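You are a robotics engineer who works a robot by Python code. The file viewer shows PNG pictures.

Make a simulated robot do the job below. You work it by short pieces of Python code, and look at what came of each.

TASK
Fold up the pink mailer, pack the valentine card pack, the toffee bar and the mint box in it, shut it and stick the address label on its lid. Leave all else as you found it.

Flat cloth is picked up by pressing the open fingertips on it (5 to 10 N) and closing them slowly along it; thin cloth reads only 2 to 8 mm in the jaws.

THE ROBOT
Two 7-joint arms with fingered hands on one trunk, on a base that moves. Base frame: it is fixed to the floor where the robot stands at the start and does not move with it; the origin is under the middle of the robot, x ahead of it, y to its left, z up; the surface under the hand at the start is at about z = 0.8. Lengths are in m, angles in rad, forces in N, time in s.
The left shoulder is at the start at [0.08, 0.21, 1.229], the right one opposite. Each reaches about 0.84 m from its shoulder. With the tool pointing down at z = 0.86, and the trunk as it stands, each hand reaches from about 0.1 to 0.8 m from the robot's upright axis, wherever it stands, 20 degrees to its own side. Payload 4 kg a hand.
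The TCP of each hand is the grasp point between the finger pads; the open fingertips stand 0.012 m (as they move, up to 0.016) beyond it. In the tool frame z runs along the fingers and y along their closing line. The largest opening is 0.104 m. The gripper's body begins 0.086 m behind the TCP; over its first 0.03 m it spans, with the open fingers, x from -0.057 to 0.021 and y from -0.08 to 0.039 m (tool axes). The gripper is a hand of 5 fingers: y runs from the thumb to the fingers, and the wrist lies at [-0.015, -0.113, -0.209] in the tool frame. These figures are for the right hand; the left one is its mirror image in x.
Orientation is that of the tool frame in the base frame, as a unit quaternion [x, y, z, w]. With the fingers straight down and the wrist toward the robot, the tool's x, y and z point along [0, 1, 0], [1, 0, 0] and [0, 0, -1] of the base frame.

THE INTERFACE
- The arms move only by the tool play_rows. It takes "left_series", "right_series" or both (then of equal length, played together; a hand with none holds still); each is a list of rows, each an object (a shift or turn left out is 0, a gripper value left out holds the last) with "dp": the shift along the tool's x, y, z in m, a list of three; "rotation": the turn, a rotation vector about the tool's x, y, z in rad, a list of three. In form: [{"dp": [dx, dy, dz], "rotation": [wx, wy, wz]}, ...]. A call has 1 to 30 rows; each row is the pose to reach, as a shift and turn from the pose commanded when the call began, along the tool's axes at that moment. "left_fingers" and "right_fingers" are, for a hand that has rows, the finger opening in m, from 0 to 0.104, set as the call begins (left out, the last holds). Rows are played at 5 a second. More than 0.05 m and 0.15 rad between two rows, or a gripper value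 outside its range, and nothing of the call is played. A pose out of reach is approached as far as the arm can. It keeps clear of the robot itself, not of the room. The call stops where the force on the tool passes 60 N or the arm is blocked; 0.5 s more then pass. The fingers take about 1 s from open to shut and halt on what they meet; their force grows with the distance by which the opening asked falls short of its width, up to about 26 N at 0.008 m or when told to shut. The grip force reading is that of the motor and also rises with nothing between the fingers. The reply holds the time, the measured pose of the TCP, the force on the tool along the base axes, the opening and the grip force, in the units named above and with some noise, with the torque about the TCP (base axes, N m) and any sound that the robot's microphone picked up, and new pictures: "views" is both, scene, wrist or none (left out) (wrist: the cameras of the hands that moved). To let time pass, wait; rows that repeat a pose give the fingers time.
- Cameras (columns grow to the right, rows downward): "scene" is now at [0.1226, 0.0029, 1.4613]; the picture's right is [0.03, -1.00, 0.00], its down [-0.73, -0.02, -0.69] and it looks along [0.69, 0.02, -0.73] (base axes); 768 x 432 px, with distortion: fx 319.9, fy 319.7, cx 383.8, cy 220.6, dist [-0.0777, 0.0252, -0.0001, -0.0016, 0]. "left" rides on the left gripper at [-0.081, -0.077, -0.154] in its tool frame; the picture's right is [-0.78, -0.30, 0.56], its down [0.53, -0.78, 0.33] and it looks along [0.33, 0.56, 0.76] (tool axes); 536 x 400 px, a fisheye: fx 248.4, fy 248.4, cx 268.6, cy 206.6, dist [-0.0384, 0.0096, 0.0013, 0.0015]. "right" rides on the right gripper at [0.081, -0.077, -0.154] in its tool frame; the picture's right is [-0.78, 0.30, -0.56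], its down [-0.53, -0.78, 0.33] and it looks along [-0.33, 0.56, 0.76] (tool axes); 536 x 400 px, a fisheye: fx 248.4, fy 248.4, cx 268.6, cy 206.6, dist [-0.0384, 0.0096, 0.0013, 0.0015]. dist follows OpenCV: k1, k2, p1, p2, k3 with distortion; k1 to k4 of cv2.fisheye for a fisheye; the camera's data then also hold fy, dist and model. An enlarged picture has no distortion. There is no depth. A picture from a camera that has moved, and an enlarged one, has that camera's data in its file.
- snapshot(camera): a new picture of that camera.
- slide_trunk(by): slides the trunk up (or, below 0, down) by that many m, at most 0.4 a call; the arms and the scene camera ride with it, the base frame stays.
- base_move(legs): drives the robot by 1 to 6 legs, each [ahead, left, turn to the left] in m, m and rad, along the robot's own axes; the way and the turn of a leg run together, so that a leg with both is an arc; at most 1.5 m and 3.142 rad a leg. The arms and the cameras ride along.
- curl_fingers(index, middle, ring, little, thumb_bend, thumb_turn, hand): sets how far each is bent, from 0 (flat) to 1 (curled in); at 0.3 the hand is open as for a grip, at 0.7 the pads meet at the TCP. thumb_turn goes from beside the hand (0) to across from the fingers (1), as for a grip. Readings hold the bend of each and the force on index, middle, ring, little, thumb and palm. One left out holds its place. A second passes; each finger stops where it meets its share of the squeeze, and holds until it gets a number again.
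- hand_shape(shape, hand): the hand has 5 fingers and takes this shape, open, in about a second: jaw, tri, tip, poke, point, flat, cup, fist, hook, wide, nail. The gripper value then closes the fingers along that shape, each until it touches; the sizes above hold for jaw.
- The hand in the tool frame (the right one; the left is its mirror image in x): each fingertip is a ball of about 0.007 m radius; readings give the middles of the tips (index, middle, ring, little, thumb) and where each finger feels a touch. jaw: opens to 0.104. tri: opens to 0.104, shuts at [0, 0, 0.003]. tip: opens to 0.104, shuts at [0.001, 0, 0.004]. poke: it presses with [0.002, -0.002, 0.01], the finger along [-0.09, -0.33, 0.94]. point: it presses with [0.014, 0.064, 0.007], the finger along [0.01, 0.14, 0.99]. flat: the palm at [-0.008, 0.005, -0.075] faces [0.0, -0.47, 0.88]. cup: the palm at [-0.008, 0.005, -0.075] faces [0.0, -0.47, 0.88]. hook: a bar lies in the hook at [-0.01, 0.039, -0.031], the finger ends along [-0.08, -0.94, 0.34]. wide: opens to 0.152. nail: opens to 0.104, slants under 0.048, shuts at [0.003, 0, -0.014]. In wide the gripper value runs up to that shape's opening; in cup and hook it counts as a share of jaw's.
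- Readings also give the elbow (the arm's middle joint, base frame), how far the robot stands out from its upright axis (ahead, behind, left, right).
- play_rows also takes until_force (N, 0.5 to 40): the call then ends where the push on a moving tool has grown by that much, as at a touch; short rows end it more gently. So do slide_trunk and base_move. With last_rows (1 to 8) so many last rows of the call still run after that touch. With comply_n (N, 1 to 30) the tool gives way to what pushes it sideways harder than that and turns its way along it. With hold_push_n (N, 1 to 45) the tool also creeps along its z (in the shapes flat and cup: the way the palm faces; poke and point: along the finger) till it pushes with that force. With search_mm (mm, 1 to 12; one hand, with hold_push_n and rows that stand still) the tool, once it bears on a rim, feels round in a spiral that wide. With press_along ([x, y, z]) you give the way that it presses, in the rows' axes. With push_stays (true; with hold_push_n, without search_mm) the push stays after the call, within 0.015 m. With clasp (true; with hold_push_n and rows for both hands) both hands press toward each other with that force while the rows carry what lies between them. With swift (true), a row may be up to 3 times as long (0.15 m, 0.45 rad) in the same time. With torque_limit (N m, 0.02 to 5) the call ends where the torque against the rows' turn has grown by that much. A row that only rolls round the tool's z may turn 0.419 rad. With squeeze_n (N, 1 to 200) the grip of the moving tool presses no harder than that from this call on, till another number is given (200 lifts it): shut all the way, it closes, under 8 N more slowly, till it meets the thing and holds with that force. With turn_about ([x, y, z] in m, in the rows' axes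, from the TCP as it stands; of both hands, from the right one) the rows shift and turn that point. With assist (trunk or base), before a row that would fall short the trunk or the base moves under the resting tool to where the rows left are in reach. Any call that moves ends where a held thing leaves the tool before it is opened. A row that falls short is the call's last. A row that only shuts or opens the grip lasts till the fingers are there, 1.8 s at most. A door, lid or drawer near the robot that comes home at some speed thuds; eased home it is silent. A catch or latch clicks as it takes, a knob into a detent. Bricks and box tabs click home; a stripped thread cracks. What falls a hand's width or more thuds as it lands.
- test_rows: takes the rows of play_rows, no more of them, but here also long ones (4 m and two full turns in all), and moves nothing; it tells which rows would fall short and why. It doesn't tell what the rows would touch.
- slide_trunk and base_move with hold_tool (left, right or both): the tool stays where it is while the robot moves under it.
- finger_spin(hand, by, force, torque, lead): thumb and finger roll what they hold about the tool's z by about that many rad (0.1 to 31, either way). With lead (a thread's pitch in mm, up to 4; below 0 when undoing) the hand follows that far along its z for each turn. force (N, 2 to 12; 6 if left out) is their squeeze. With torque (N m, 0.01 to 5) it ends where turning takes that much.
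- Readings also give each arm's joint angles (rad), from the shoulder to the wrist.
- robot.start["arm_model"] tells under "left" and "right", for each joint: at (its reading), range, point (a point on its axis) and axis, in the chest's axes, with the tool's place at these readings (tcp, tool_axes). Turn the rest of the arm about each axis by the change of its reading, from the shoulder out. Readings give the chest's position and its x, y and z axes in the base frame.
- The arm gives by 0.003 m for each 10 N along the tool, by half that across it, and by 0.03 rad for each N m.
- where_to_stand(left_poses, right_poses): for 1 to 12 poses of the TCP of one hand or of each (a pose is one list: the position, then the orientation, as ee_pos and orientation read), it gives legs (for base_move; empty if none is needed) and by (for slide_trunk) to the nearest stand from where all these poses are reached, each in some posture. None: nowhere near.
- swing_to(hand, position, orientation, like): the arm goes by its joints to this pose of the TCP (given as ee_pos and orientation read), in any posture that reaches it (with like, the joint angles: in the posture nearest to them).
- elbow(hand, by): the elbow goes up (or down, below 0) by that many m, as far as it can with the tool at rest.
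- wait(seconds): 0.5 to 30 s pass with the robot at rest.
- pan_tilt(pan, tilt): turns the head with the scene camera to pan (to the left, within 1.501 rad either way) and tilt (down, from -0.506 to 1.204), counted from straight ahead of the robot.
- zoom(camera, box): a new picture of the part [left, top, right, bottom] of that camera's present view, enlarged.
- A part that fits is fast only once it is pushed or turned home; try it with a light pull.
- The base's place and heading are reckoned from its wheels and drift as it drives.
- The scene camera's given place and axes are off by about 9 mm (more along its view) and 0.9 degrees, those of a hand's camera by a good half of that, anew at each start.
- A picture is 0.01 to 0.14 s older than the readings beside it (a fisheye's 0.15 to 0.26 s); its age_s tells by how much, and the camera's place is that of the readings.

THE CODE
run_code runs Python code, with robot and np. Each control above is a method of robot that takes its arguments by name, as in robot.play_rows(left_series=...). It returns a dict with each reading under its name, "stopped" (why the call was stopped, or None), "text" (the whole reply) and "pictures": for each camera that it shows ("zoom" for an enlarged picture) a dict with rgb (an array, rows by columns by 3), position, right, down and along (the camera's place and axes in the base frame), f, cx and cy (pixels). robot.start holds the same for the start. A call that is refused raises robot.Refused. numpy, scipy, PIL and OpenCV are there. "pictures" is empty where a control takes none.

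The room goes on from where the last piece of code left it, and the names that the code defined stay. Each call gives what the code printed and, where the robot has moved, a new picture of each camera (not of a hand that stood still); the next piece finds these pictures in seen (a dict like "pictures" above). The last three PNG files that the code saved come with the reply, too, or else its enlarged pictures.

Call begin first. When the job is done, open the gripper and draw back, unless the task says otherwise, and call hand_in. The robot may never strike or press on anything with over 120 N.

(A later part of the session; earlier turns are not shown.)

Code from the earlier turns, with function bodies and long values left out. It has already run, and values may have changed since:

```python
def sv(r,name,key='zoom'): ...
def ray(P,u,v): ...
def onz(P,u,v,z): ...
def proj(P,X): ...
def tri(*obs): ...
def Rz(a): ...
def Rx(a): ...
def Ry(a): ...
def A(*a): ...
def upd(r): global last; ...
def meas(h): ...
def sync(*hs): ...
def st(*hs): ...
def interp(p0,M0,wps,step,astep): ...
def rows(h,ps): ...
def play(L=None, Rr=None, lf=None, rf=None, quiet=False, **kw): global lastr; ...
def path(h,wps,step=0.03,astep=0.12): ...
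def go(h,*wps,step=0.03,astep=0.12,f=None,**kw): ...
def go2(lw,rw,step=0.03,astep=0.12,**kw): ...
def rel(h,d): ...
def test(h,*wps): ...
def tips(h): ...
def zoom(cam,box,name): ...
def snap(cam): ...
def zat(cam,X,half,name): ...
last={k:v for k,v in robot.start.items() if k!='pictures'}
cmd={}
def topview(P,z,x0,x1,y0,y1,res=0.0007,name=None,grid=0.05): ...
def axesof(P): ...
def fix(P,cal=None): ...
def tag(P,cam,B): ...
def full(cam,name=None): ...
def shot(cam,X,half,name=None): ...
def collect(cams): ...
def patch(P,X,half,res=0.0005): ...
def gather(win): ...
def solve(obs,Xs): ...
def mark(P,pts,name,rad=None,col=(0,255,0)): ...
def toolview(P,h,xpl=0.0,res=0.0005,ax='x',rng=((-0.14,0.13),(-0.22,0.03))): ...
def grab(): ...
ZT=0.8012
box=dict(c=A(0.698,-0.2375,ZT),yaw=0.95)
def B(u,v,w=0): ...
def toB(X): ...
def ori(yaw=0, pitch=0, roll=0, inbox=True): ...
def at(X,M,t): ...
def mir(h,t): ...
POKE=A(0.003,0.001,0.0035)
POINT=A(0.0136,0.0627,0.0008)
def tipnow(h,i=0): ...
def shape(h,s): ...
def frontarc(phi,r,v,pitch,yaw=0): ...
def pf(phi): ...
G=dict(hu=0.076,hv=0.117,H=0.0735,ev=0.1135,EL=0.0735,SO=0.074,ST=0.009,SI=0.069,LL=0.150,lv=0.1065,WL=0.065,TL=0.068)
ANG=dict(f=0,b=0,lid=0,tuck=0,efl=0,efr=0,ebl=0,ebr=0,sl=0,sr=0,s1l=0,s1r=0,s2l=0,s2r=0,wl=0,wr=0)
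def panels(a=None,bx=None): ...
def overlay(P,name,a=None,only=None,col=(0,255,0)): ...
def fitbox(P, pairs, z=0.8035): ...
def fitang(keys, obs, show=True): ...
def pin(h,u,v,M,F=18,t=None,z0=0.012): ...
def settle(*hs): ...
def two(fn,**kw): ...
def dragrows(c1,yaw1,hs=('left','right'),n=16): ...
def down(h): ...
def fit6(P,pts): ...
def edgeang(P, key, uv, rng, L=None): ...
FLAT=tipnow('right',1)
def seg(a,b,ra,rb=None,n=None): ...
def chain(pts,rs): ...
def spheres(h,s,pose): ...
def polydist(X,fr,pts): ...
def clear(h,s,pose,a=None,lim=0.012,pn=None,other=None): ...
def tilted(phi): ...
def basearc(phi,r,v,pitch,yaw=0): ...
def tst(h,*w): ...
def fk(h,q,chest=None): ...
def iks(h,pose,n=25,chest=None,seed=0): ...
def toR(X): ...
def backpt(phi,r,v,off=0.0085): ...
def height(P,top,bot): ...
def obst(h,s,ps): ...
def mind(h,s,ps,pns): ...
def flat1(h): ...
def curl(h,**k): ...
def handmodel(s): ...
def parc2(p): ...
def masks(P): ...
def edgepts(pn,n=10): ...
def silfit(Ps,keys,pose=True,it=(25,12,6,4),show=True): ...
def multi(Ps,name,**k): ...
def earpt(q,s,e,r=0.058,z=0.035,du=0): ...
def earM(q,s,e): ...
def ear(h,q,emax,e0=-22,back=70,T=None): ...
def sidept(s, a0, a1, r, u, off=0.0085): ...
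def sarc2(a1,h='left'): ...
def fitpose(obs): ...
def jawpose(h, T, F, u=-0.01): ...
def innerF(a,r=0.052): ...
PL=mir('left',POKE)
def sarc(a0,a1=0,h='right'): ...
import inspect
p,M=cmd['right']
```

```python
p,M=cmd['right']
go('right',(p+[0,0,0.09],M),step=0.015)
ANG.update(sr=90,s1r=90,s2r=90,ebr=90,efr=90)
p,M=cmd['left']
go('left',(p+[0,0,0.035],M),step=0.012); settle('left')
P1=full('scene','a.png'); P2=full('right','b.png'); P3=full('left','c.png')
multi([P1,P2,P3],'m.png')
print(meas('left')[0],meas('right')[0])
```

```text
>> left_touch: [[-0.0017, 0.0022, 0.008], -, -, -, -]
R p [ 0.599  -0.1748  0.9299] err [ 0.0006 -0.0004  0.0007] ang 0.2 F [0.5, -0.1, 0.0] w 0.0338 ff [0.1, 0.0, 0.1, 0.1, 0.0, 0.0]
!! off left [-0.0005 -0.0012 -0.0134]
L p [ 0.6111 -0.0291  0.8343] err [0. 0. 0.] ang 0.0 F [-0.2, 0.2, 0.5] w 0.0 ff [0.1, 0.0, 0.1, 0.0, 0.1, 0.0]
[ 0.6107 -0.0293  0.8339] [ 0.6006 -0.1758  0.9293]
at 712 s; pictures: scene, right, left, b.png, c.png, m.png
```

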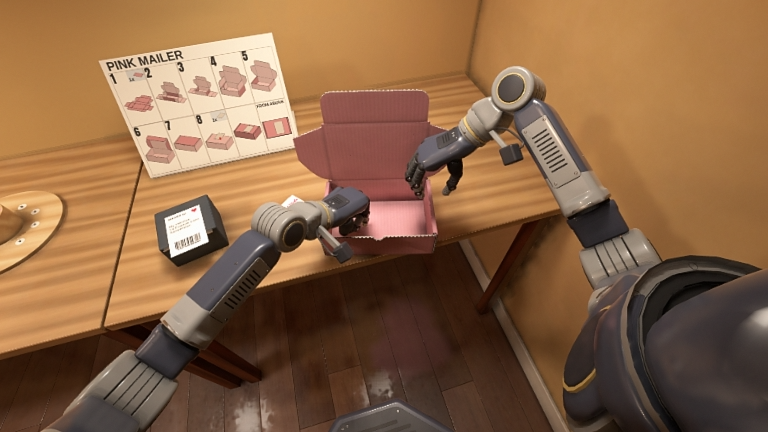

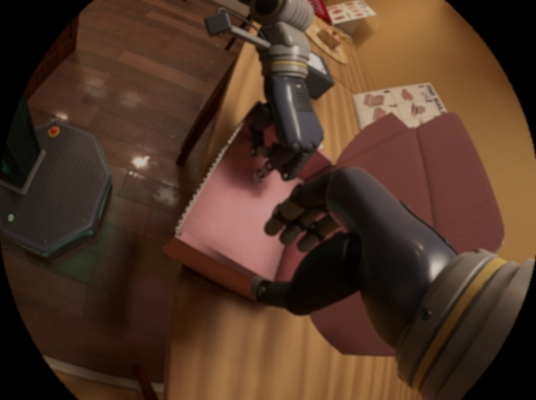

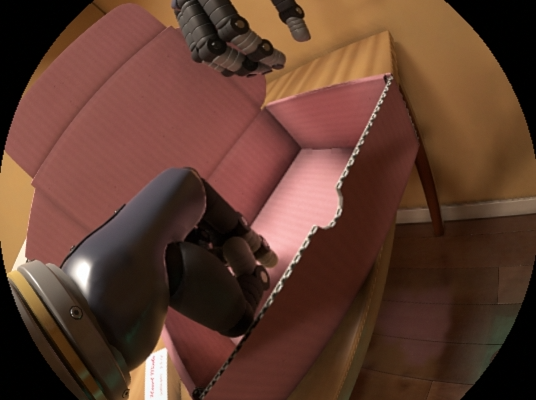

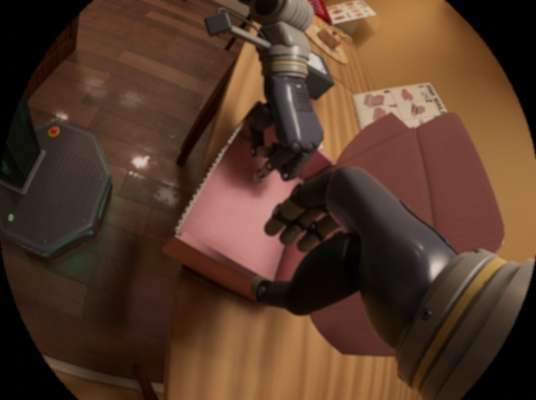

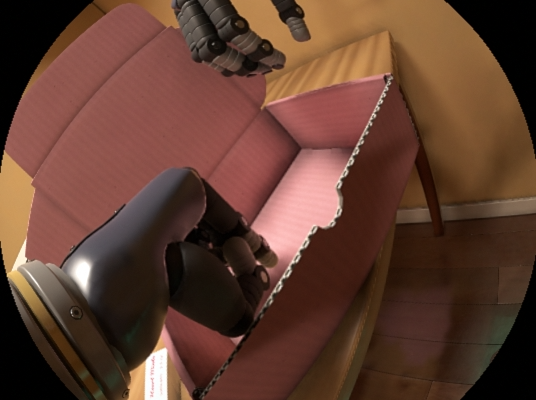

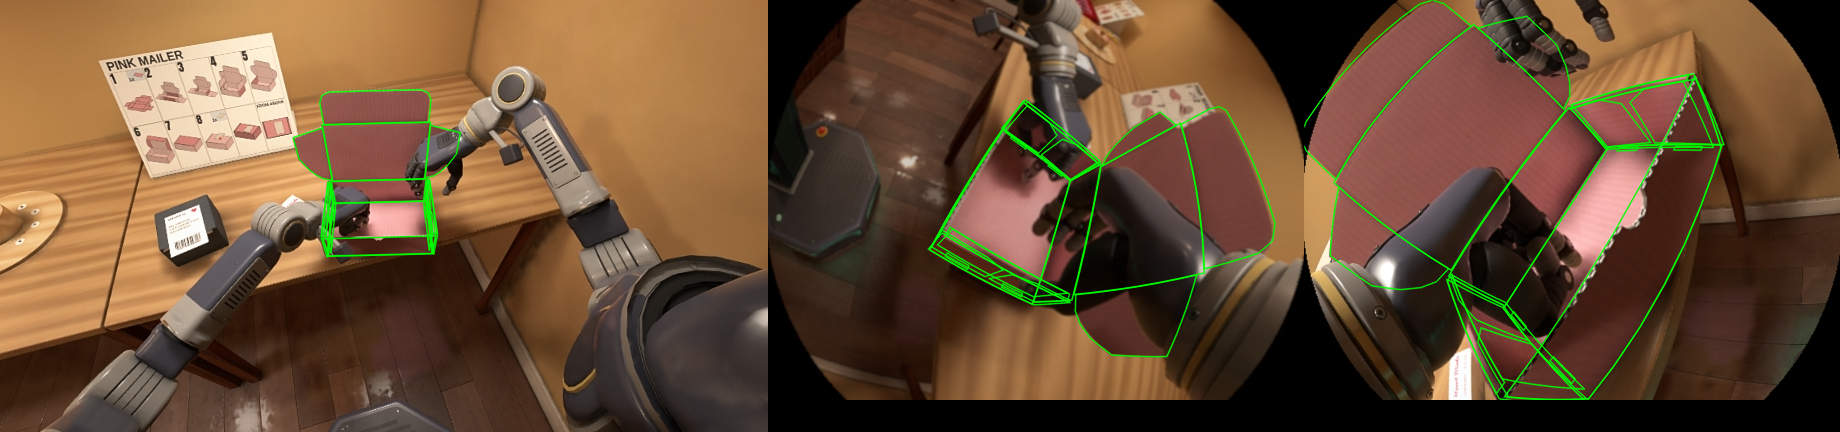

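```python
r=robot.zoom(camera='scene',box=[130,100,220,175]); 
from PIL import Image
Image.fromarray(r['pictures']['zoom']['rgb']).save('s1.png')
r=robot.zoom(camera='scene',box=[205,90,300,165]); Image.fromarray(r['pictures']['zoom']['rgb']).save('s2.png')
r=robot.zoom(camera='scene',box=[190,45,290,120]); Image.fromarray(r['pictures']['zoom']['rgb']).save('s3.png')
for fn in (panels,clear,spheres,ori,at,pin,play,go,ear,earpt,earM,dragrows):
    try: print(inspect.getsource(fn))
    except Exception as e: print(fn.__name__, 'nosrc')
```

```text
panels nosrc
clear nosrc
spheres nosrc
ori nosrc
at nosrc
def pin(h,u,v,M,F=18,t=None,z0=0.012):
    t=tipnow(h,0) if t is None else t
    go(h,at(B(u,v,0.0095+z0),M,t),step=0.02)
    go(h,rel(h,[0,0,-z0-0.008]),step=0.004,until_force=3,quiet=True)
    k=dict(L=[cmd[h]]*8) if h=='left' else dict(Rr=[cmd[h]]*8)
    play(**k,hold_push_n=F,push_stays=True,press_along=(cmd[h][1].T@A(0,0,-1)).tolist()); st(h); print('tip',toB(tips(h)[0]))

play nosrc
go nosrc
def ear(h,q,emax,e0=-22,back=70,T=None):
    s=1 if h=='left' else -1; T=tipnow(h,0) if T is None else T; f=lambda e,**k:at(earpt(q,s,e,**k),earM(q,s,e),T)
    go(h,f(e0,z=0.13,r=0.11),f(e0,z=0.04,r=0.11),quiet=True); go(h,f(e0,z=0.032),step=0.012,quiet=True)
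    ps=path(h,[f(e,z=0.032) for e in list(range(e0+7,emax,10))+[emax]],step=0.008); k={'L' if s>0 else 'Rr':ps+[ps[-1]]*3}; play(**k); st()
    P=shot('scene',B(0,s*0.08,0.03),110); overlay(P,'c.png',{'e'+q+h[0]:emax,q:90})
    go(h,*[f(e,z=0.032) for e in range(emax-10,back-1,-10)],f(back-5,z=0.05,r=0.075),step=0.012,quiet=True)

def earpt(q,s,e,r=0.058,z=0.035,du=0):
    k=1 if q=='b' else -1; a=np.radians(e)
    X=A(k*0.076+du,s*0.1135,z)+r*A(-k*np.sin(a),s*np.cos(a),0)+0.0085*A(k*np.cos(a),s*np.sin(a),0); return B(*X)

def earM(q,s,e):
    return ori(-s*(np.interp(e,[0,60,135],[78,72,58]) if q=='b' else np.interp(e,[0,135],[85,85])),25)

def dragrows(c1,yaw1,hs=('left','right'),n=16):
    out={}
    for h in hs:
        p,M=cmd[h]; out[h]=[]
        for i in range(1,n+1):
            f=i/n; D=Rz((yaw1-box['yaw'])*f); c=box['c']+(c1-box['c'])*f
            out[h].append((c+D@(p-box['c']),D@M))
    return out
at 712 s; pictures: s1.png, s2.png, s3.png
```

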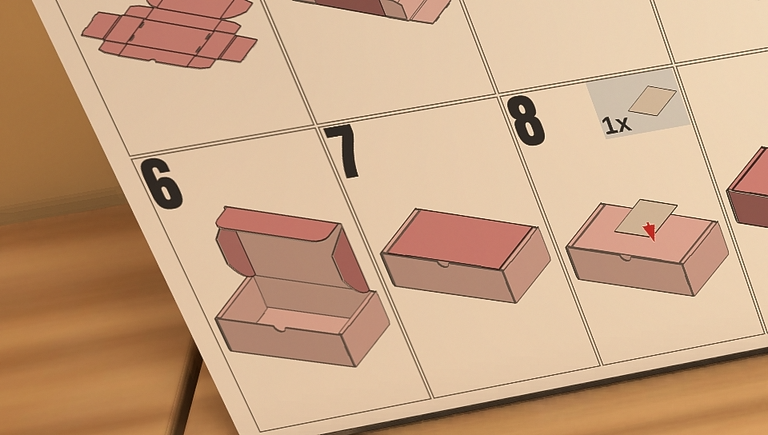

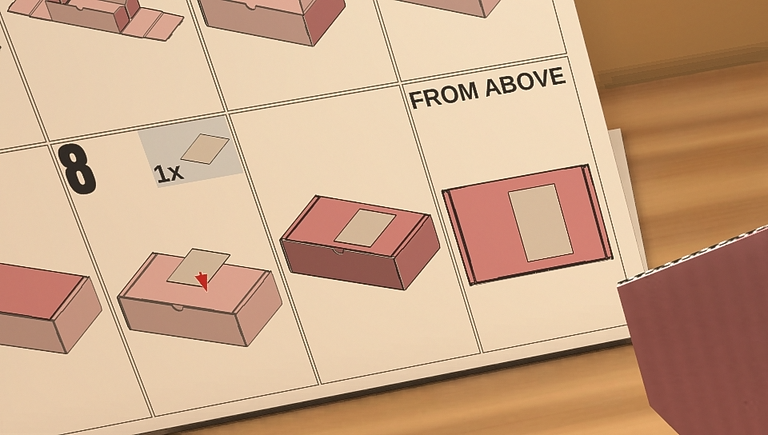

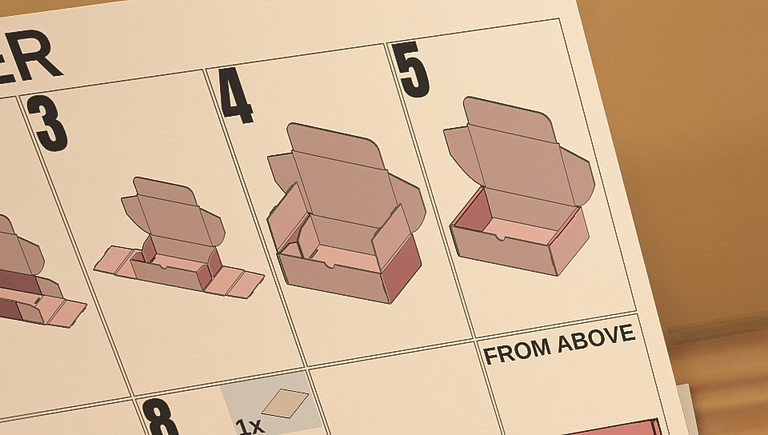

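```python
pn=panels()
print(type(pn), list(pn.keys()))
for k in ('wl','tuck','lid'):
    print(k); 
    v=pn[k]; 
    print(np.round([toB(x) for x in (v if not isinstance(v,tuple) else v[0])],4))
print(POKE,PL,POINT,FLAT)
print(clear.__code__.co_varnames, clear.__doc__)
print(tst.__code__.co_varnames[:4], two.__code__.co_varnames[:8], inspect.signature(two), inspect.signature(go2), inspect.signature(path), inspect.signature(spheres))
print(clear('left','poke',cmd['left']))
```

```text
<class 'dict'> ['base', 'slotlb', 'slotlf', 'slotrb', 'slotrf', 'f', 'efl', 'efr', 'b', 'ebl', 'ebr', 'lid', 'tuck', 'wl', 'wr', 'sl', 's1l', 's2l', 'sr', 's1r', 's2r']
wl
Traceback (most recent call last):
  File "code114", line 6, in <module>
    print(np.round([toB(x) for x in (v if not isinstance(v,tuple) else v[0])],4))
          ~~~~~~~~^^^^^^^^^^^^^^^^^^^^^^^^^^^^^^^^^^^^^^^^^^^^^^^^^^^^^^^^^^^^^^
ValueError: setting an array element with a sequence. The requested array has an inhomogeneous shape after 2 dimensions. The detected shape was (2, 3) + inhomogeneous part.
at 712 s; pictures: none, as the robot has not moved
```

```python
for k in ('wl','tuck','lid'):
    print(k, pn[k])
print(POKE,PL,POINT,FLAT)
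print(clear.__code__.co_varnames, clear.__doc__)
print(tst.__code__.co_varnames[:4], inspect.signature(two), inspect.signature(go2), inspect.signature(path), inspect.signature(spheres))
print(clear('left','poke',cmd['left']))
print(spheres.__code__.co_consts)
```

```text
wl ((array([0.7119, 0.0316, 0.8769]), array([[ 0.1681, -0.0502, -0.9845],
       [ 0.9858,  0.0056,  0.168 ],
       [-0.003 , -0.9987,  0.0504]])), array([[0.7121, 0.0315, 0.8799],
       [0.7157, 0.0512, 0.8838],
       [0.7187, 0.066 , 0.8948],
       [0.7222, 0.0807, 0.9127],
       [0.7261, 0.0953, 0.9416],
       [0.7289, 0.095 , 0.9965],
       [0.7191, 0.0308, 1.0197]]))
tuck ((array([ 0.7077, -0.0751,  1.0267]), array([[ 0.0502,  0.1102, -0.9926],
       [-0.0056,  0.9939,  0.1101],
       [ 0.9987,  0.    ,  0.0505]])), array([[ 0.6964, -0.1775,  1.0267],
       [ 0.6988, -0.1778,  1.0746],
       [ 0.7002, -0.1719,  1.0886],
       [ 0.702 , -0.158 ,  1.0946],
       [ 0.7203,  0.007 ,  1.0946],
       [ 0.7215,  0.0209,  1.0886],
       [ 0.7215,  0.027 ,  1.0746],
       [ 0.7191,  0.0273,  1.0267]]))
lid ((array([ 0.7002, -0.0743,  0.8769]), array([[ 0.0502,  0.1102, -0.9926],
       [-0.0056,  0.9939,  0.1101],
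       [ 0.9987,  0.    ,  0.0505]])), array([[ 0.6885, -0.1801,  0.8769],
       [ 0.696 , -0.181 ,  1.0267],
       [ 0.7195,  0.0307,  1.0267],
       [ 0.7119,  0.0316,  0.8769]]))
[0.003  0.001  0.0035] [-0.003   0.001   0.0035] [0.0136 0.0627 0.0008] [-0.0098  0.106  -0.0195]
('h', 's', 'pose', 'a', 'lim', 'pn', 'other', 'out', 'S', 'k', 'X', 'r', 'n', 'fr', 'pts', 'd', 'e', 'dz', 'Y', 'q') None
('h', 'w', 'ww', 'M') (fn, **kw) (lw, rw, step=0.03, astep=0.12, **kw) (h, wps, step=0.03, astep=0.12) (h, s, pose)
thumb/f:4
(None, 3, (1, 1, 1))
at 712 s; pictures: none, as the robot has not moved
```

```python
p,M=cmd['left']
print(clear('left','poke',(p+[0.004,0,0.03],M)),clear('left','poke',(p+[0.004,0,0.08],M)))
go('left',(p+[0.004,0,0.03],M),(p+[0.004,0,0.09],M),step=0.02)
ML=ori(-25,35); MR=ori(20,35)
def fp(h,u,z):
    s=1 if h=='left' else -1
    return at(B(u,s*0.085,z),ML if s>0 else MR, PL if s>0 else POKE)
for h in ('left','right'):
    print(h, clear(h,'poke',fp(h,-0.095,0.03)), obst(h,'poke',fp(h,-0.095,0.03)))
    print(tst(h,fp(h,-0.11,0.13),fp(h,-0.11,0.03)))
```

```text
L p [ 0.6139 -0.0287  0.9247] err [-0.0008  0.0006  0.0008] ang 0.0 F [-0.1, -0.2, 0.1] w 0.0 ff [0.0, 0.0, 0.0, 0.0, 0.1, 0.0]
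left others/f:-1 others/sl:0 others/efl:1 others/s1l:1 others/s2l:4 index/f:9 {'disp': 0.205, 'mint': 0.128}
every row is in reach
None
right others/f:0 others/sr:1 others/efr:3 others/s1r:3 others/s2r:6 index/f:9 {'disp': 0.428, 'mint': 0.297}
every row is in reach
None
at 713 s; pictures: scene, left
```

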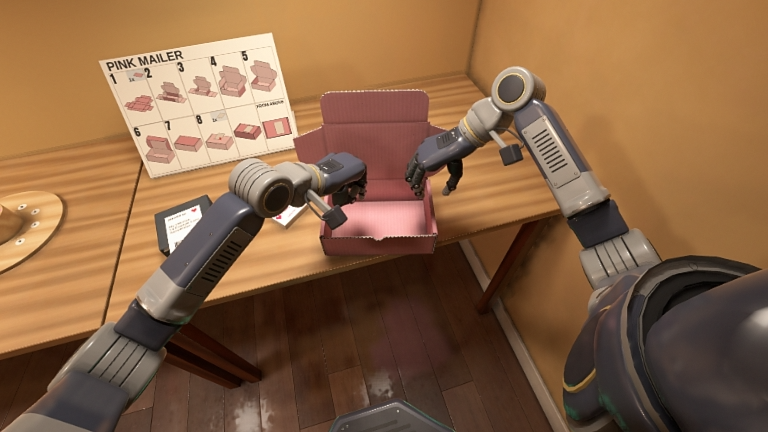

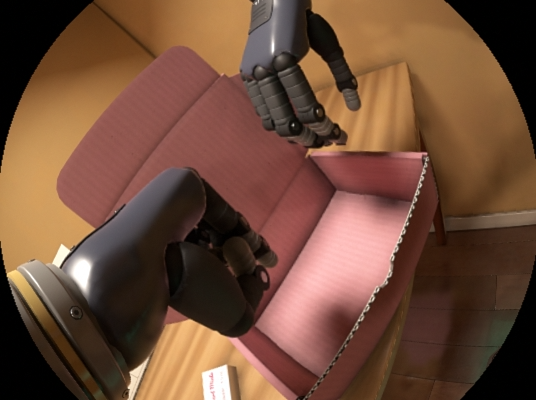

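```python
for pit in (45,55):
  for yw in (0,15):
    ML=ori(-yw,pit); MR=ori(yw,pit)
    for h in ('left','right'):
        print(pit,yw,h, clear(h,'poke',fp(h,-0.0865,0.045)), end=' | '); tst(h,fp(h,-0.105,0.13),fp(h,-0.105,0.045))
```

```text
45 0 left index/f:0 | every row is in reach
45 0 right index/f:0 | right hand would fall short: row 2 (row 2: joint 3 at its end (1 is at the shoulder); short by 0.056 m and 0.0 rad; another posture of the arm reaches the last pose; with assist the robot looks for a place from which the rows are in reach)
45 15 left index/f:0 others/f:11 | every row is in reach
45 15 right index/f:0 others/f:11 | every row is in reach
55 0 left index/f:0 | every row is in reach
55 0 right index/f:0 | every row is in reach
55 15 left index/f:0 | every row is in reach
55 15 right index/f:0 | every row is in reach
at 713 s; pictures: scene
```

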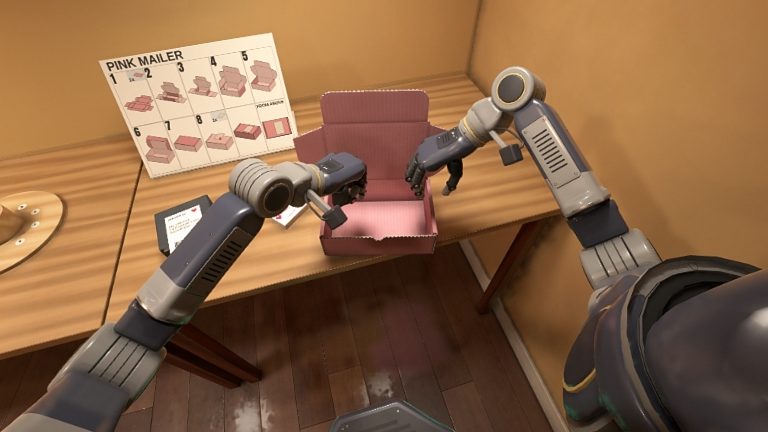

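```python
ML=ori(-20,50); MR=ori(20,50)
go('right',rel('right',[-0.03,0,0.03]),quiet=True)
shape('right','poke')
go('left',fp('left',-0.105,0.14),quiet=True)
go('right',fp('right',-0.105,0.14),quiet=True)
for h in ('left','right'): print(clear(h,'poke',fp(h,-0.1,0.045)), clear(h,'poke',fp(h,-0.1,0.08)))
go2([fp('left',-0.1,0.045)],[fp('right',-0.1,0.045)],step=0.02)
st()
print(toB(tips('left')[0]),toB(tips('right')[0]))
```

```text
R p [ 0.5664 -0.1748  0.9611] err [-0.002  -0.0004  0.0019] ang 0.1 F [0.9, -0.8, 0.6] w 0.0338 ff [0.0, 0.0, 0.0, 0.0, 0.0, 0.0]
L p [0.5233 0.0367 0.9423] err [-0.0006  0.0019 -0.0004] ang 0.2 F [0.3, -0.1, 0.0] w 0.0 ff [0.0, 0.1, 0.0, 0.1, 0.1, 0.0]
R p [ 0.5059 -0.1432  0.9456] err [ 0.0016 -0.0011  0.0029] ang 0.5 F [-0.7, -0.6, -0.2] w 0.0001 ff [0.0, 0.1, 0.0, 0.0, 0.0, 0.0]
 
 
L p [0.5268 0.034  0.8473] err [-0.002  -0.0002 -0.0004] ang 0.1 F [0.1, -0.8, 0.7] w 0.0 ff [0.1, 0.0, 0.0, 0.0, 0.0, 0.0]
R p [ 0.5116 -0.1431  0.8487] err [ 0.0024 -0.0005  0.001 ] ang 0.6 F [-0.1, -0.6, -0.4] w 0.0001 ff [0.1, 0.1, 0.0, 0.0, 0.1, 0.1]
L p [0.5268 0.034  0.8473] err [-0.002  -0.0002 -0.0004] ang 0.1 F [0.1, -0.8, 0.7] w 0.0 ff [0.1, 0.0, 0.0, 0.0, 0.0, 0.0]
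R p [ 0.5116 -0.1431  0.8487] err [ 0.0024 -0.0005  0.001 ] ang 0.6 F [-0.1, -0.6, -0.4] w 0.0001 ff [0.1, 0.1, 0.0, 0.0, 0.1, 0.1]
[-0.1027  0.0861  0.045 ] [-0.1118 -0.0885  0.0384]
at 724 s; pictures: scene, right, left
```

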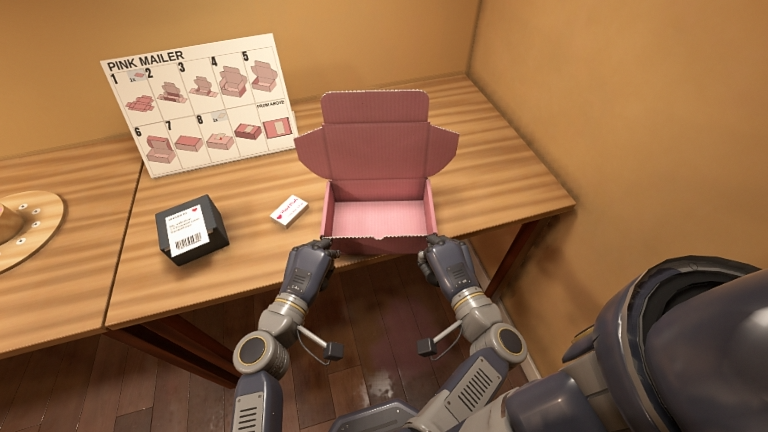

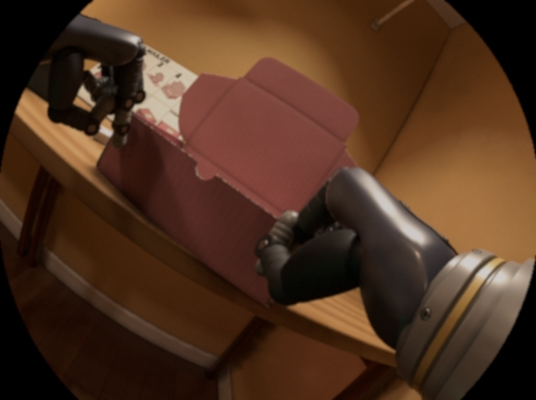

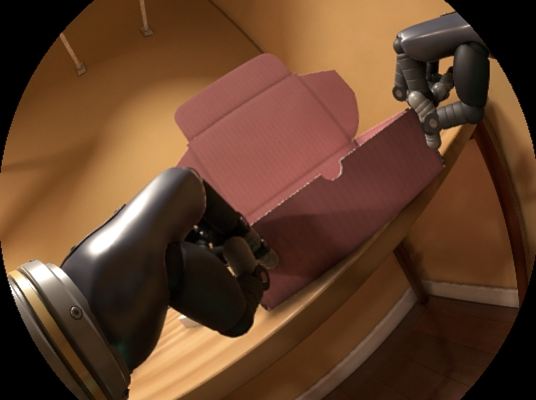

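```python
print(last.get('right_bend'), last.get('right_fingertips'), last.get('right_finger forces'))
shape('right','poke'); r=robot.wait(seconds=0.6); upd(r)
print(last.get('right_bend'), last.get('right_fingertips'), last.get('right_finger forces'))
```

```text
[0.75, 0.93, 0.95, 0.96, 1.0, 0.86] [[0.0048, -0.0141, -0.0028], [-0.0085, -0.0045, -0.0476], [-0.0255, -0.0062, -0.0544], [-0.036, -0.0074, -0.0623], [0.0164, 0.0085, -0.0387]] [0.1, 0.1, 0.0, 0.0, 0.1, 0.1]
[0.75, 0.93, 0.95, 0.96, 1.0, 0.86] [[0.0048, -0.0141, -0.0028], [-0.0085, -0.0045, -0.0476], [-0.0255, -0.0062, -0.0544], [-0.036, -0.0074, -0.0623], [0.0164, 0.0085, -0.0387]] [0.1, 0.0, 0.1, 0.0, 0.1, 0.0]
at 726 s; pictures: scene
```

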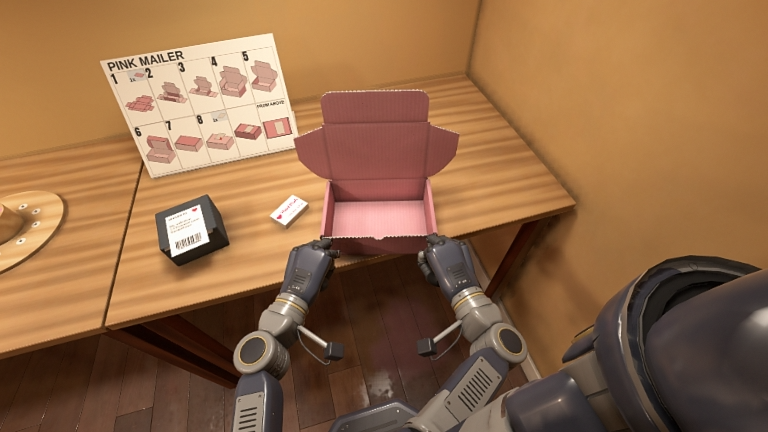

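```python
go('right',fp('right',-0.115,0.045),fp('right',-0.115,0.16),quiet=True)
shape('right','jaw'); play(Rr=[cmd['right']]*3,rf=0.104,quiet=True)
shape('right','poke'); 
print(last.get('right_bend'), last.get('right_fingertips'), last.get('right_finger forces'))
```

```text
R p [ 0.4943 -0.1418  0.9636] err [-0.     -0.0008  0.0009] ang 0.3 F [-0.9, 0.5, 0.6] w 0.0001 ff [0.0, 0.0, 0.1, 0.0, 0.1, 0.1]
[0.73, 0.93, 0.95, 0.96, 1.0, 0.87] [[0.0031, -0.0072, 0.0002], [-0.0091, -0.0041, -0.047], [-0.0249, -0.0063, -0.0548], [-0.0366, -0.0084, -0.062], [0.0151, 0.0027, -0.0374]] [0.0, 0.0, 0.0, 0.1, 0.0, 0.0]
at 732 s; pictures: scene, right
```

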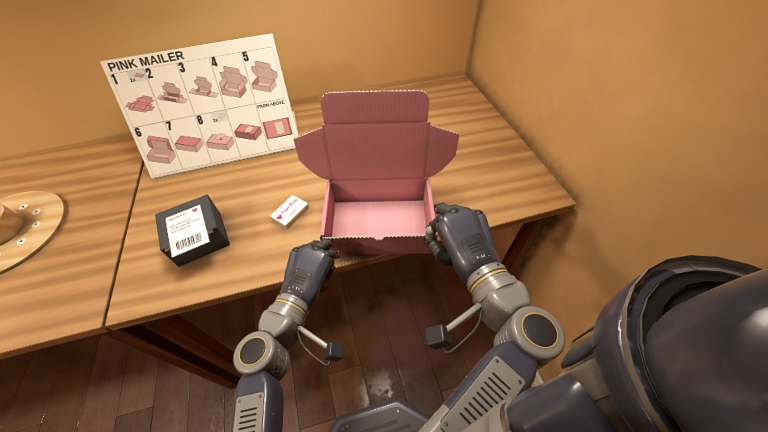

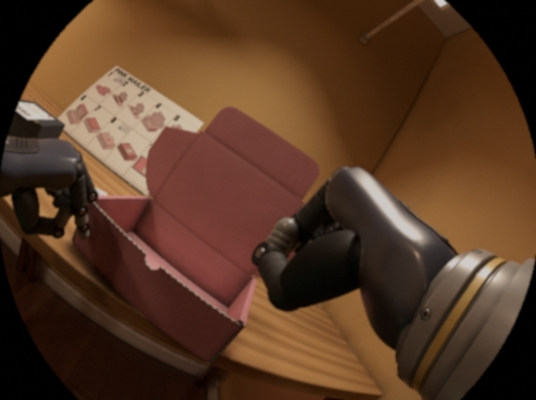

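```python
shape('right','point'); print(last.get('right_bend'), last.get('right_fingertips'))
shape('right','poke'); 
print(last.get('right_bend'), last.get('right_fingertips'), last.get('right_finger forces'))
```

```text
[0.29, 1.0, 1.0, 1.0, 0.98, 0.87] [[0.0131, 0.0619, 0.0003], [-0.0093, -0.0076, -0.0575], [-0.0251, -0.0106, -0.0618], [-0.0372, -0.0099, -0.067], [0.0181, 0.0295, -0.027]]
[0.7, 0.93, 0.95, 0.96, 1.0, 1.0] [[0.002, 0.0026, 0.0036], [-0.0092, -0.0025, -0.0466], [-0.0249, -0.0067, -0.0549], [-0.0375, -0.0088, -0.0627], [0.0056, -0.0033, -0.0415]] [0.1, 0.0, 0.0, 0.0, 0.0, 0.2]
at 736 s; pictures: scene
```

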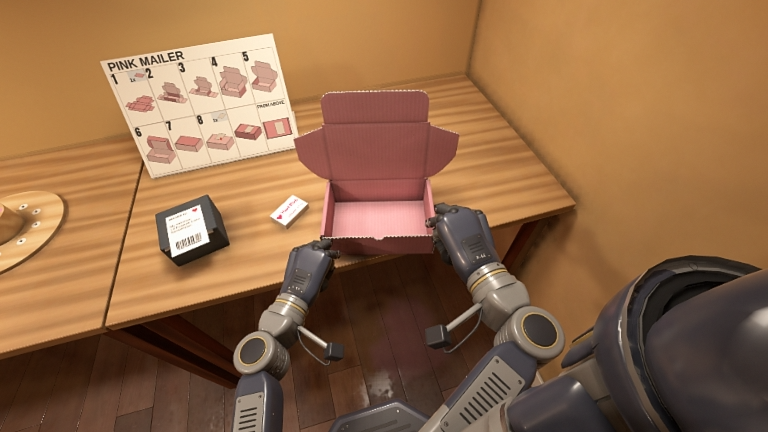

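```python
go('right',fp('right',-0.1,0.16),fp('right',-0.1,0.04),step=0.025,quiet=True)
go2([fp('left',-0.0875,0.04)],[fp('right',-0.0875,0.04)],step=0.005,quiet=True)
c1=A(0.660,-0.068,ZT); y1=3.0
d=dragrows(c1,y1,n=16)
play(L=d['left']+[d['left'][-1]]*2,Rr=d['right']+[d['right'][-1]]*2); st()
box['c']=c1; box['yaw']=y1
go2([rel('left',[-0.015,0,0]),rel('left',[-0.02,0,0.1])],[rel('right',[-0.015,0,0]),rel('right',[-0.02,0,0.1])],quiet=True)
Ps=[full(c) for c in ('scene','right','left')]
multi(Ps,'m.png')
```

```text
R p [ 0.5114 -0.1438  0.8428] err [ 0.0022 -0.0012  0.0001] ang 0.7 F [0.7, -0.7, 1.3] w 0.0001 ff [0.1, 0.0, 0.0, 0.0, 0.1, 0.0]
L p [0.5405 0.033  0.8412] err [-0.0008  0.0002 -0.0015] ang 0.2 F [0.3, -0.6, 0.3] w 0.0 ff [0.0, 0.0, 0.0, 0.0, 0.1, 0.0]
R p [ 0.5232 -0.1443  0.8435] err [ 0.0016 -0.0003  0.0008] ang 0.3 F [-0.8, 0.2, 0.4] w 0.0001 ff [0.0, 0.0, 0.0, 0.0, 0.0, 0.0]
>> left_mean force: [-0.04, -0.09, 0.02] | right_mean force: [-0.13, -0.28, -0.26]
L p [0.5661 0.0173 0.8426] err [ 0.0002  0.0012 -0.0001] ang 0.2 F [0.0, -0.8, -0.2] w 0.0 ff [0.0, 0.1, 0.1, 0.0, 0.1, 0.0]
R p [ 0.5755 -0.1632  0.8445] err [ 0.0003 -0.0017  0.0018] ang 0.4 F [-0.4, -0.2, -0.6] w 0.0001 ff [0.1, 0.1, 0.0, 0.0, 0.1, 0.0]
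L p [0.544  0.0195 0.9422] err [-0.0019  0.0034 -0.0005] ang 0.2 F [0.5, 0.4, -0.7] w 0.0 ff [0.1, 0.1, 0.0, 0.0, 0.1, 0.1]
R p [ 0.5569 -0.1637  0.9444] err [ 0.0017 -0.0022  0.0017] ang 0.2 F [-0.5, 0.9, -0.7] w 0.0001 ff [0.0, 0.0, 0.0, 0.1, 0.0, 0.0]
at 745 s; pictures: scene, right, left, m.png
```

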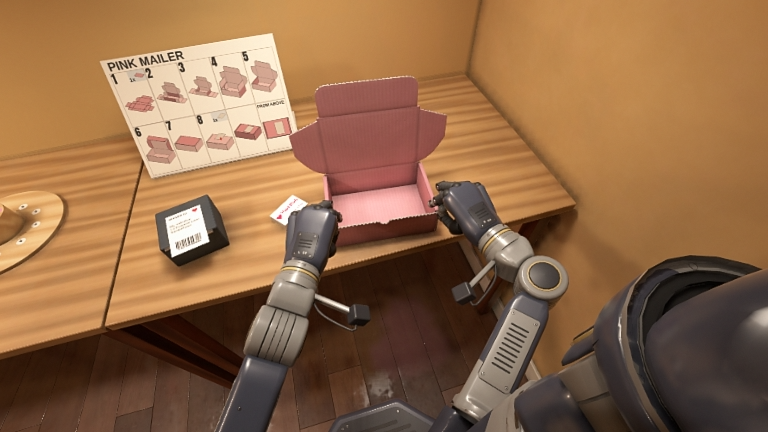

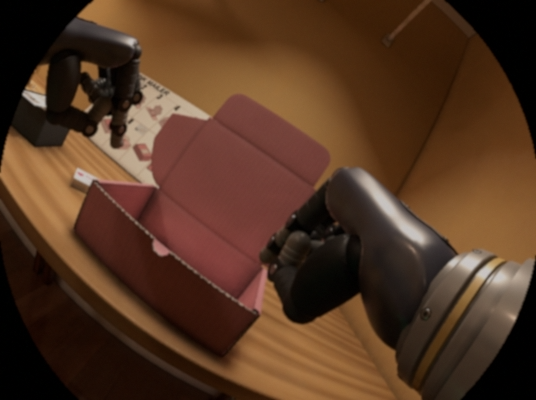

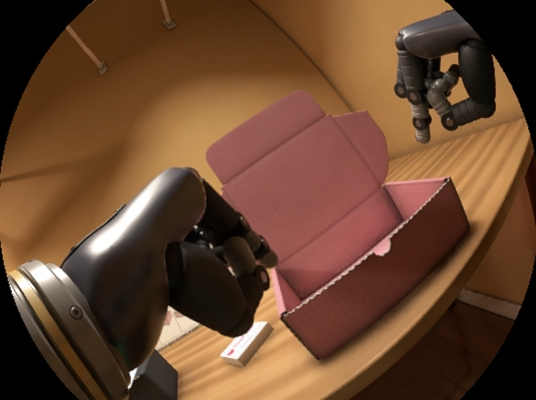

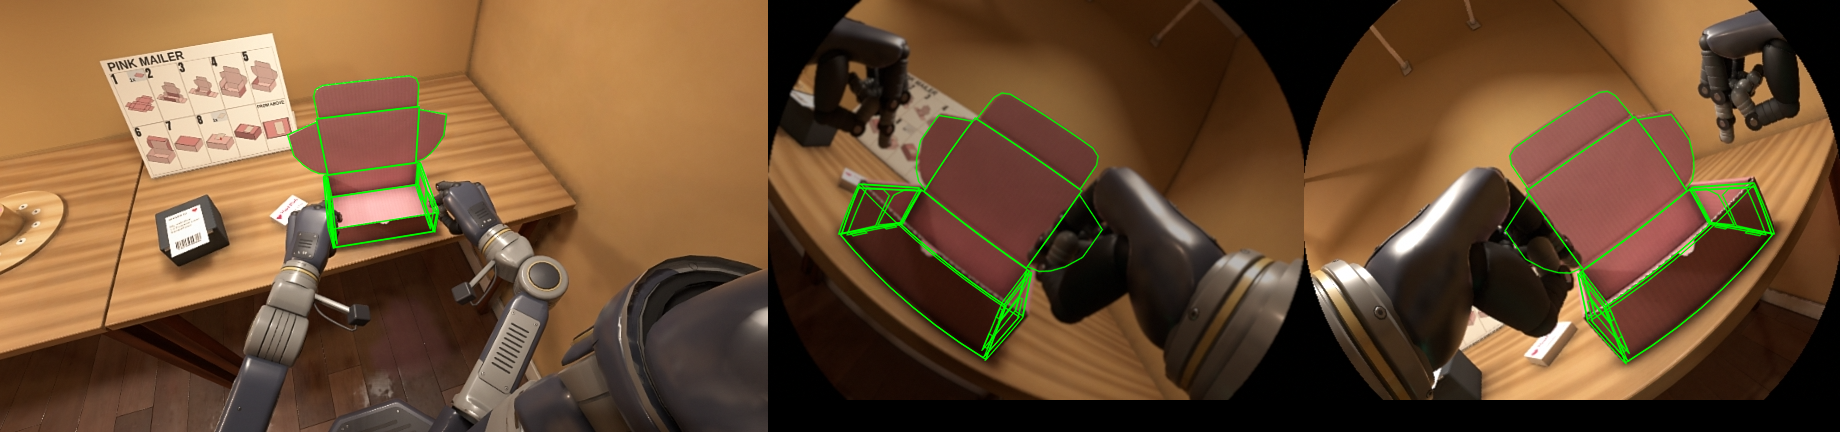

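```python
silfit(Ps,['f','b','lid','tuck','wl','wr'])
print(box,ANG)
def ppt(k,s,t,off,**a):
    aa=dict(ANG); aa.update(a)
    (o,F),_=panels(aa)[k]; return o+F@A(s,t,off)
def angs(**a):
    aa=dict(ANG); aa.update(a); return aa
PTL=mir('left',POINT)
Xf=ppt('lid',0.138,0,0.0085); print(toB(Xf))
for yw in (-20,-40):
  for pit in (70,80):
    for ro in (-30,0,30):
        ps=at(Xf,ori(yw,pit,ro),PTL); w=ps[0]+ps[1]@A(0.015,-0.113,-0.209)
        print(yw,pit,ro,'wr',w.round(3),'t0:',clear('left','point',ps),' t80:',clear('left','point',ps,angs(tuck=80)))
```

```text
box [ 0.7079 -0.0651] 1.83 {'f': 57.7, 'b': 103.3, 'lid': -11.5, 'tuck': 5.7, 'wl': 31.6, 'wr': 8.3} n [256, 109, 173] med 1.21
{'c': array([ 0.7079, -0.0651,  0.8012]), 'yaw': np.float64(1.8320060101585725)} {'f': 57.7277114642533, 'b': 103.3215293363078, 'lid': -11.530489823819662, 'tuck': 5.720056277483639, 'efl': 90, 'efr': 90, 'ebl': 90, 'ebr': 90, 'sl': 90, 'sr': 90, 's1l': 90, 's1r': 90, 's2l': 90, 's2r': 90, 'wl': 31.59441595608573, 'wr': 8.327551347936502}
[ 0.046  -0.      0.2115]
-20 70 -30 wr [ 0.503 -0.004  0.918] t0: index/lid:0 index/tuck:6  t80: index/lid:0 index/tuck:1
-20 70 0 wr [0.518 0.044 0.919] t0: index/lid:0 index/tuck:6  t80: index/lid:0 index/tuck:1
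-20 70 30 wr [0.532 0.084 0.946] t0: index/lid:0 index/tuck:6  t80: others/tuck:-10 palm/tuck:-1 index/lid:0 index/tuck:2
-20 80 -30 wr [ 0.515 -0.031  0.88 ] t0: index/lid:0 index/tuck:6 wrist/f:6  t80: index/lid:0 index/tuck:4 wrist/f:6
-20 80 0 wr [0.538 0.038 0.876] t0: wrist/f:-7 wrist/efl:-2 index/lid:0 index/tuck:6  t80: wrist/f:-7 wrist/efl:-2 index/lid:0 index/tuck:4
-20 80 30 wr [0.558 0.099 0.909] t0: cam/f:-4 index/lid:0 index/tuck:6  t80: cam/f:-4 others/tuck:-1 index/lid:0 palm/tuck:0 index/tuck:4
-40 70 -30 wr [0.538 0.078 0.918] t0: index/lid:0 index/tuck:6  t80: index/lid:0 index/tuck:1
-40 70 0 wr [0.569 0.118 0.919] t0: index/lid:0 index/tuck:6 others/lid:6  t80: index/lid:0 index/tuck:0 others/lid:6 others/tuck:9 palm/tuck:9
-40 70 30 wr [0.596 0.152 0.946] t0: index/lid:0 others/lid:2 others/tuck:3 index/tuck:6 others/wl:8  t80: palm/tuck:-11 others/tuck:-10 index/lid:0 index/tuck:1 others/lid:2 others/wl:8
-40 80 -30 wr [0.541 0.049 0.88 ] t0: wrist/f:-8 wrist/efl:-5 index/lid:0 index/tuck:6 wrist/s1l:11 wrist/sl:12  t80: wrist/f:-8 wrist/efl:-5 index/lid:0 index/tuck:4 wrist/s1l:11 wrist/sl:12
-40 80 0 wr [0.585 0.105 0.876] t0: wrist/efl:-7 wrist/s1l:-3 wrist/sl:-3 index/lid:0 others/lid:2 wrist/s2l:4 index/tuck:6 wrist/f:9  t80: wrist/efl:-7 wrist/s1l:-3 wrist/sl:-3 index/lid:0 others/lid:2 index/tuck:3 wrist/s2l:4 wrist/f:9
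-40 80 30 wr [0.625 0.156 0.909] t0: cam/efl:-17 others/lid:-6 cam/f:-3 cam/sl:-2 index/lid:0 cam/s1l:2 others/tuck:3 others/wl:3 index/tuck:6 cam/s2l:7 palm/wl:10  t80: cam/efl:-17 others/lid:-6 others/tuck:-6 palm/tuck:-6 cam/f:-3 cam/sl:-2 index/lid:0 cam/s1l:2 others/wl:3 index/tuck:4 cam/s2l:7 palm/wl:10
at 745 s; pictures: none, as the robot has not moved
```

```python
box['c']=A(0.660,-0.068,ZT); box['yaw']=3.0
ANG.update(f=88,b=87,lid=0,tuck=0,wl=-3,wr=-5)
Q1=shot('scene',B(0,0,0.12),135,'q1.png'); Q2=shot('right',B(0,0,0.12),170,'q2.png'); Q3=shot('left',B(0,0,0.12),170,'q3.png')
for Q,n in ((Q1,'q1.png'),(Q2,'q2.png'),(Q3,'q3.png')): print(Q['rgb'].shape)
```

```text
(435, 768, 3)
(536, 536, 3)
(536, 536, 3)
at 745 s; pictures: q1.png, q2.png, q3.png
```

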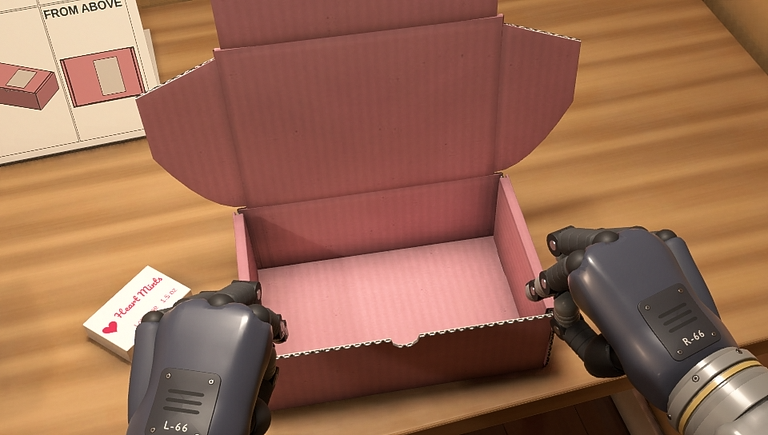

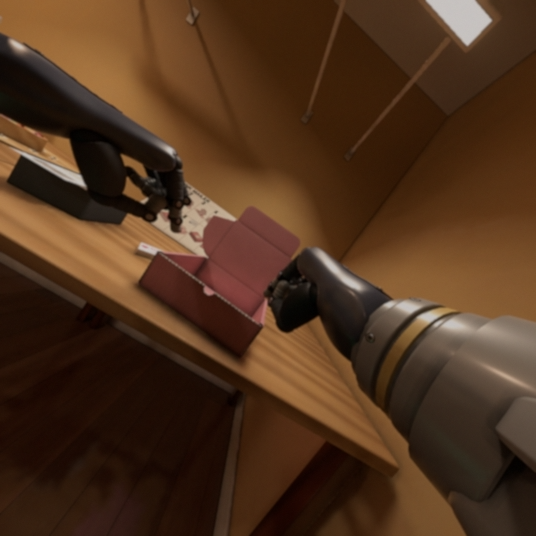

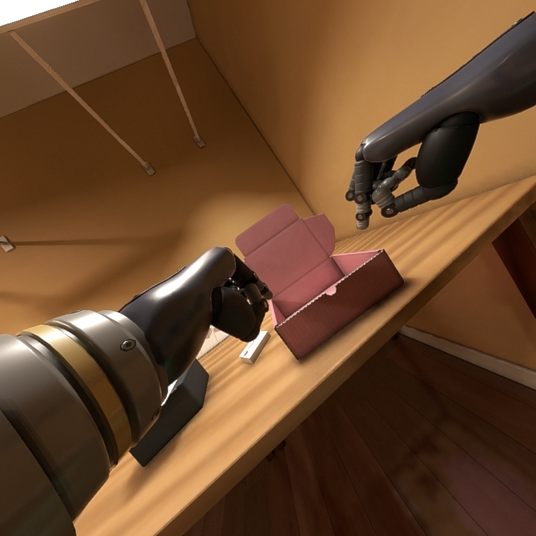

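```python
Q2=shot('right',B(0,0,0.11),100,'q2.png'); Q3=shot('left',B(0,0,0.11),100,'q3.png')
fitpose([(Q1,(-0.078,-0.118,0.001),(546,368)),(Q1,(0.074,-0.107,0.0026),(493,236)),(Q1,(0.079,0.113,0.075),(238,209)),(Q1,(0.079,-0.113,0.075),(503,175)),(Q1,(-0.079,0,0.0748),(405,337))])
multi([Q1,Q2,Q3],'m.png')
```

```text
{'c': array([ 0.6608, -0.07  ,  0.8012]), 'yaw': np.float64(2.458734868117885)} d [ 0.0008 -0.002  -0.5413] res [-0.   0.3 -2.   1.6  3.2  0.3 -1.3 -0.2 -0.1 -0.9]
at 745 s; pictures: q2.png, q3.png, m.png
```

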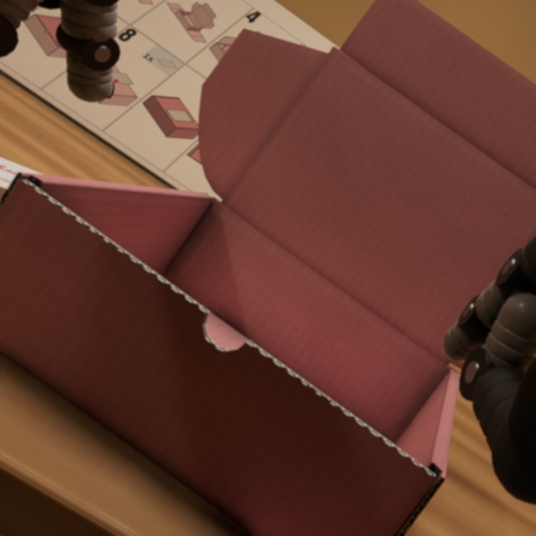

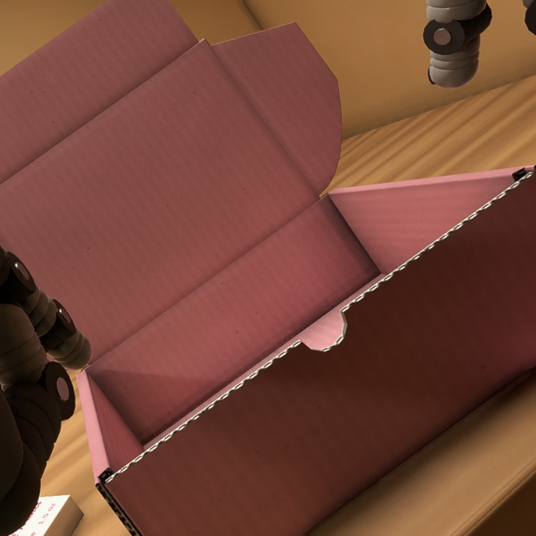

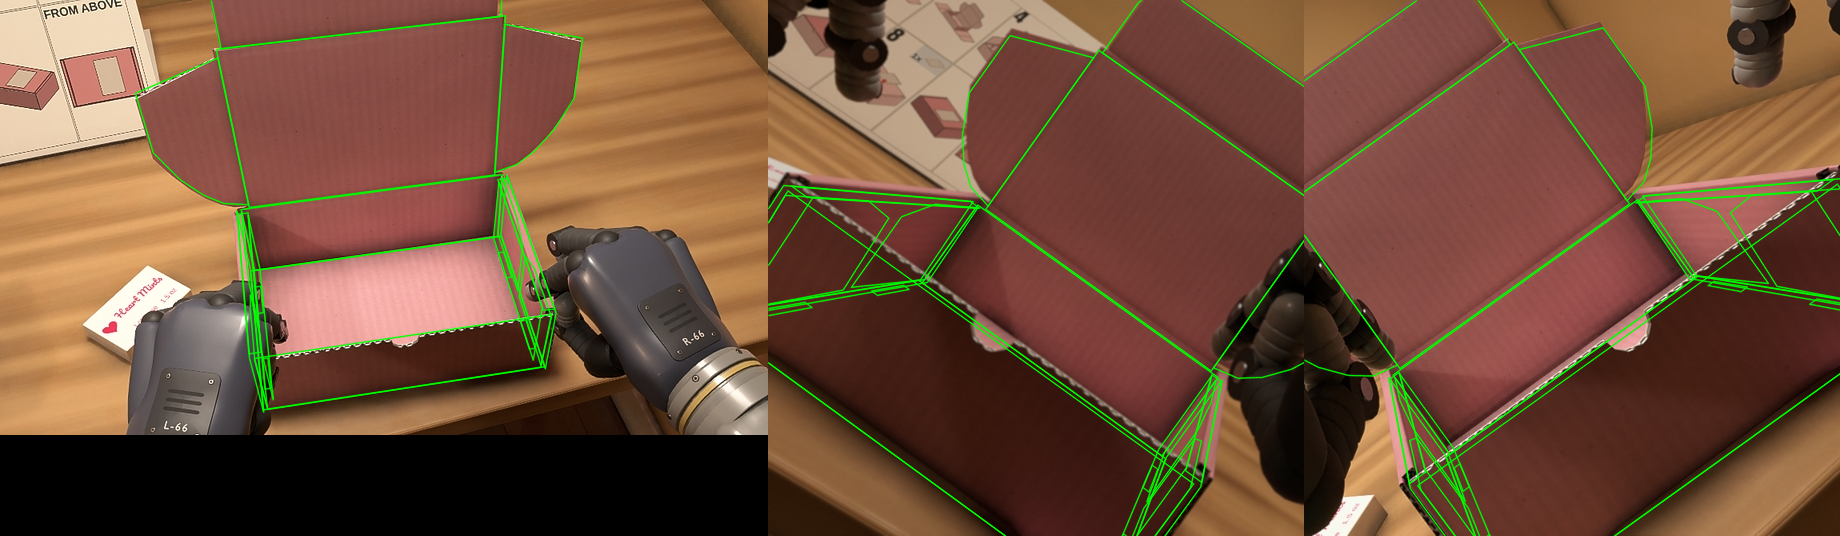

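```python
Xf=ppt('lid',0.137,0,0.0085); MF=ori(-20,72,-10); FP=at(Xf,MF,PTL)
print('fulcrum',clear('left','point',FP),clear('left','point',FP,angs(tuck=80)))
def tkM(th): return ori(15,np.interp(th,[0,45,90,140],[-3,10,28,68]))
def tk(th,r=0.054,off=-0.0085,v=0): return at(ppt('tuck',r,v,off,tuck=th),tkM(th),tipnow('right',0))
for th in (0,15,30,45,60,80):
    print(th,clear('right','poke',tk(th),angs(tuck=th),other=('point',FP)))
for th in (90,110,125,140):
    print(th,clear('right','poke',tk(th),angs(tuck=th)))
tst('right',tk(0,r=0.10,off=-0.02),tk(0,off=-0.02),*[tk(t) for t in (0,30,60,90,120,140)])
tst('left',(FP[0]+[-0.06,0,0],MF),FP)
```

```text
fulcrum index/lid:0 index/tuck:7 index/lid:0 index/tuck:4
0 index/tuck:2 thumb/tuck:11
15 index/tuck:2 thumb/tuck:11
30 index/tuck:2
45 index/tuck:2
60 index/tuck:1
80 index/tuck:1 index/other index:17
90 index/tuck:1
110 index/tuck:1
125 index/tuck:1
140 index/tuck:1
every row is in reach
every row is in reach
at 745 s; pictures: scene
```

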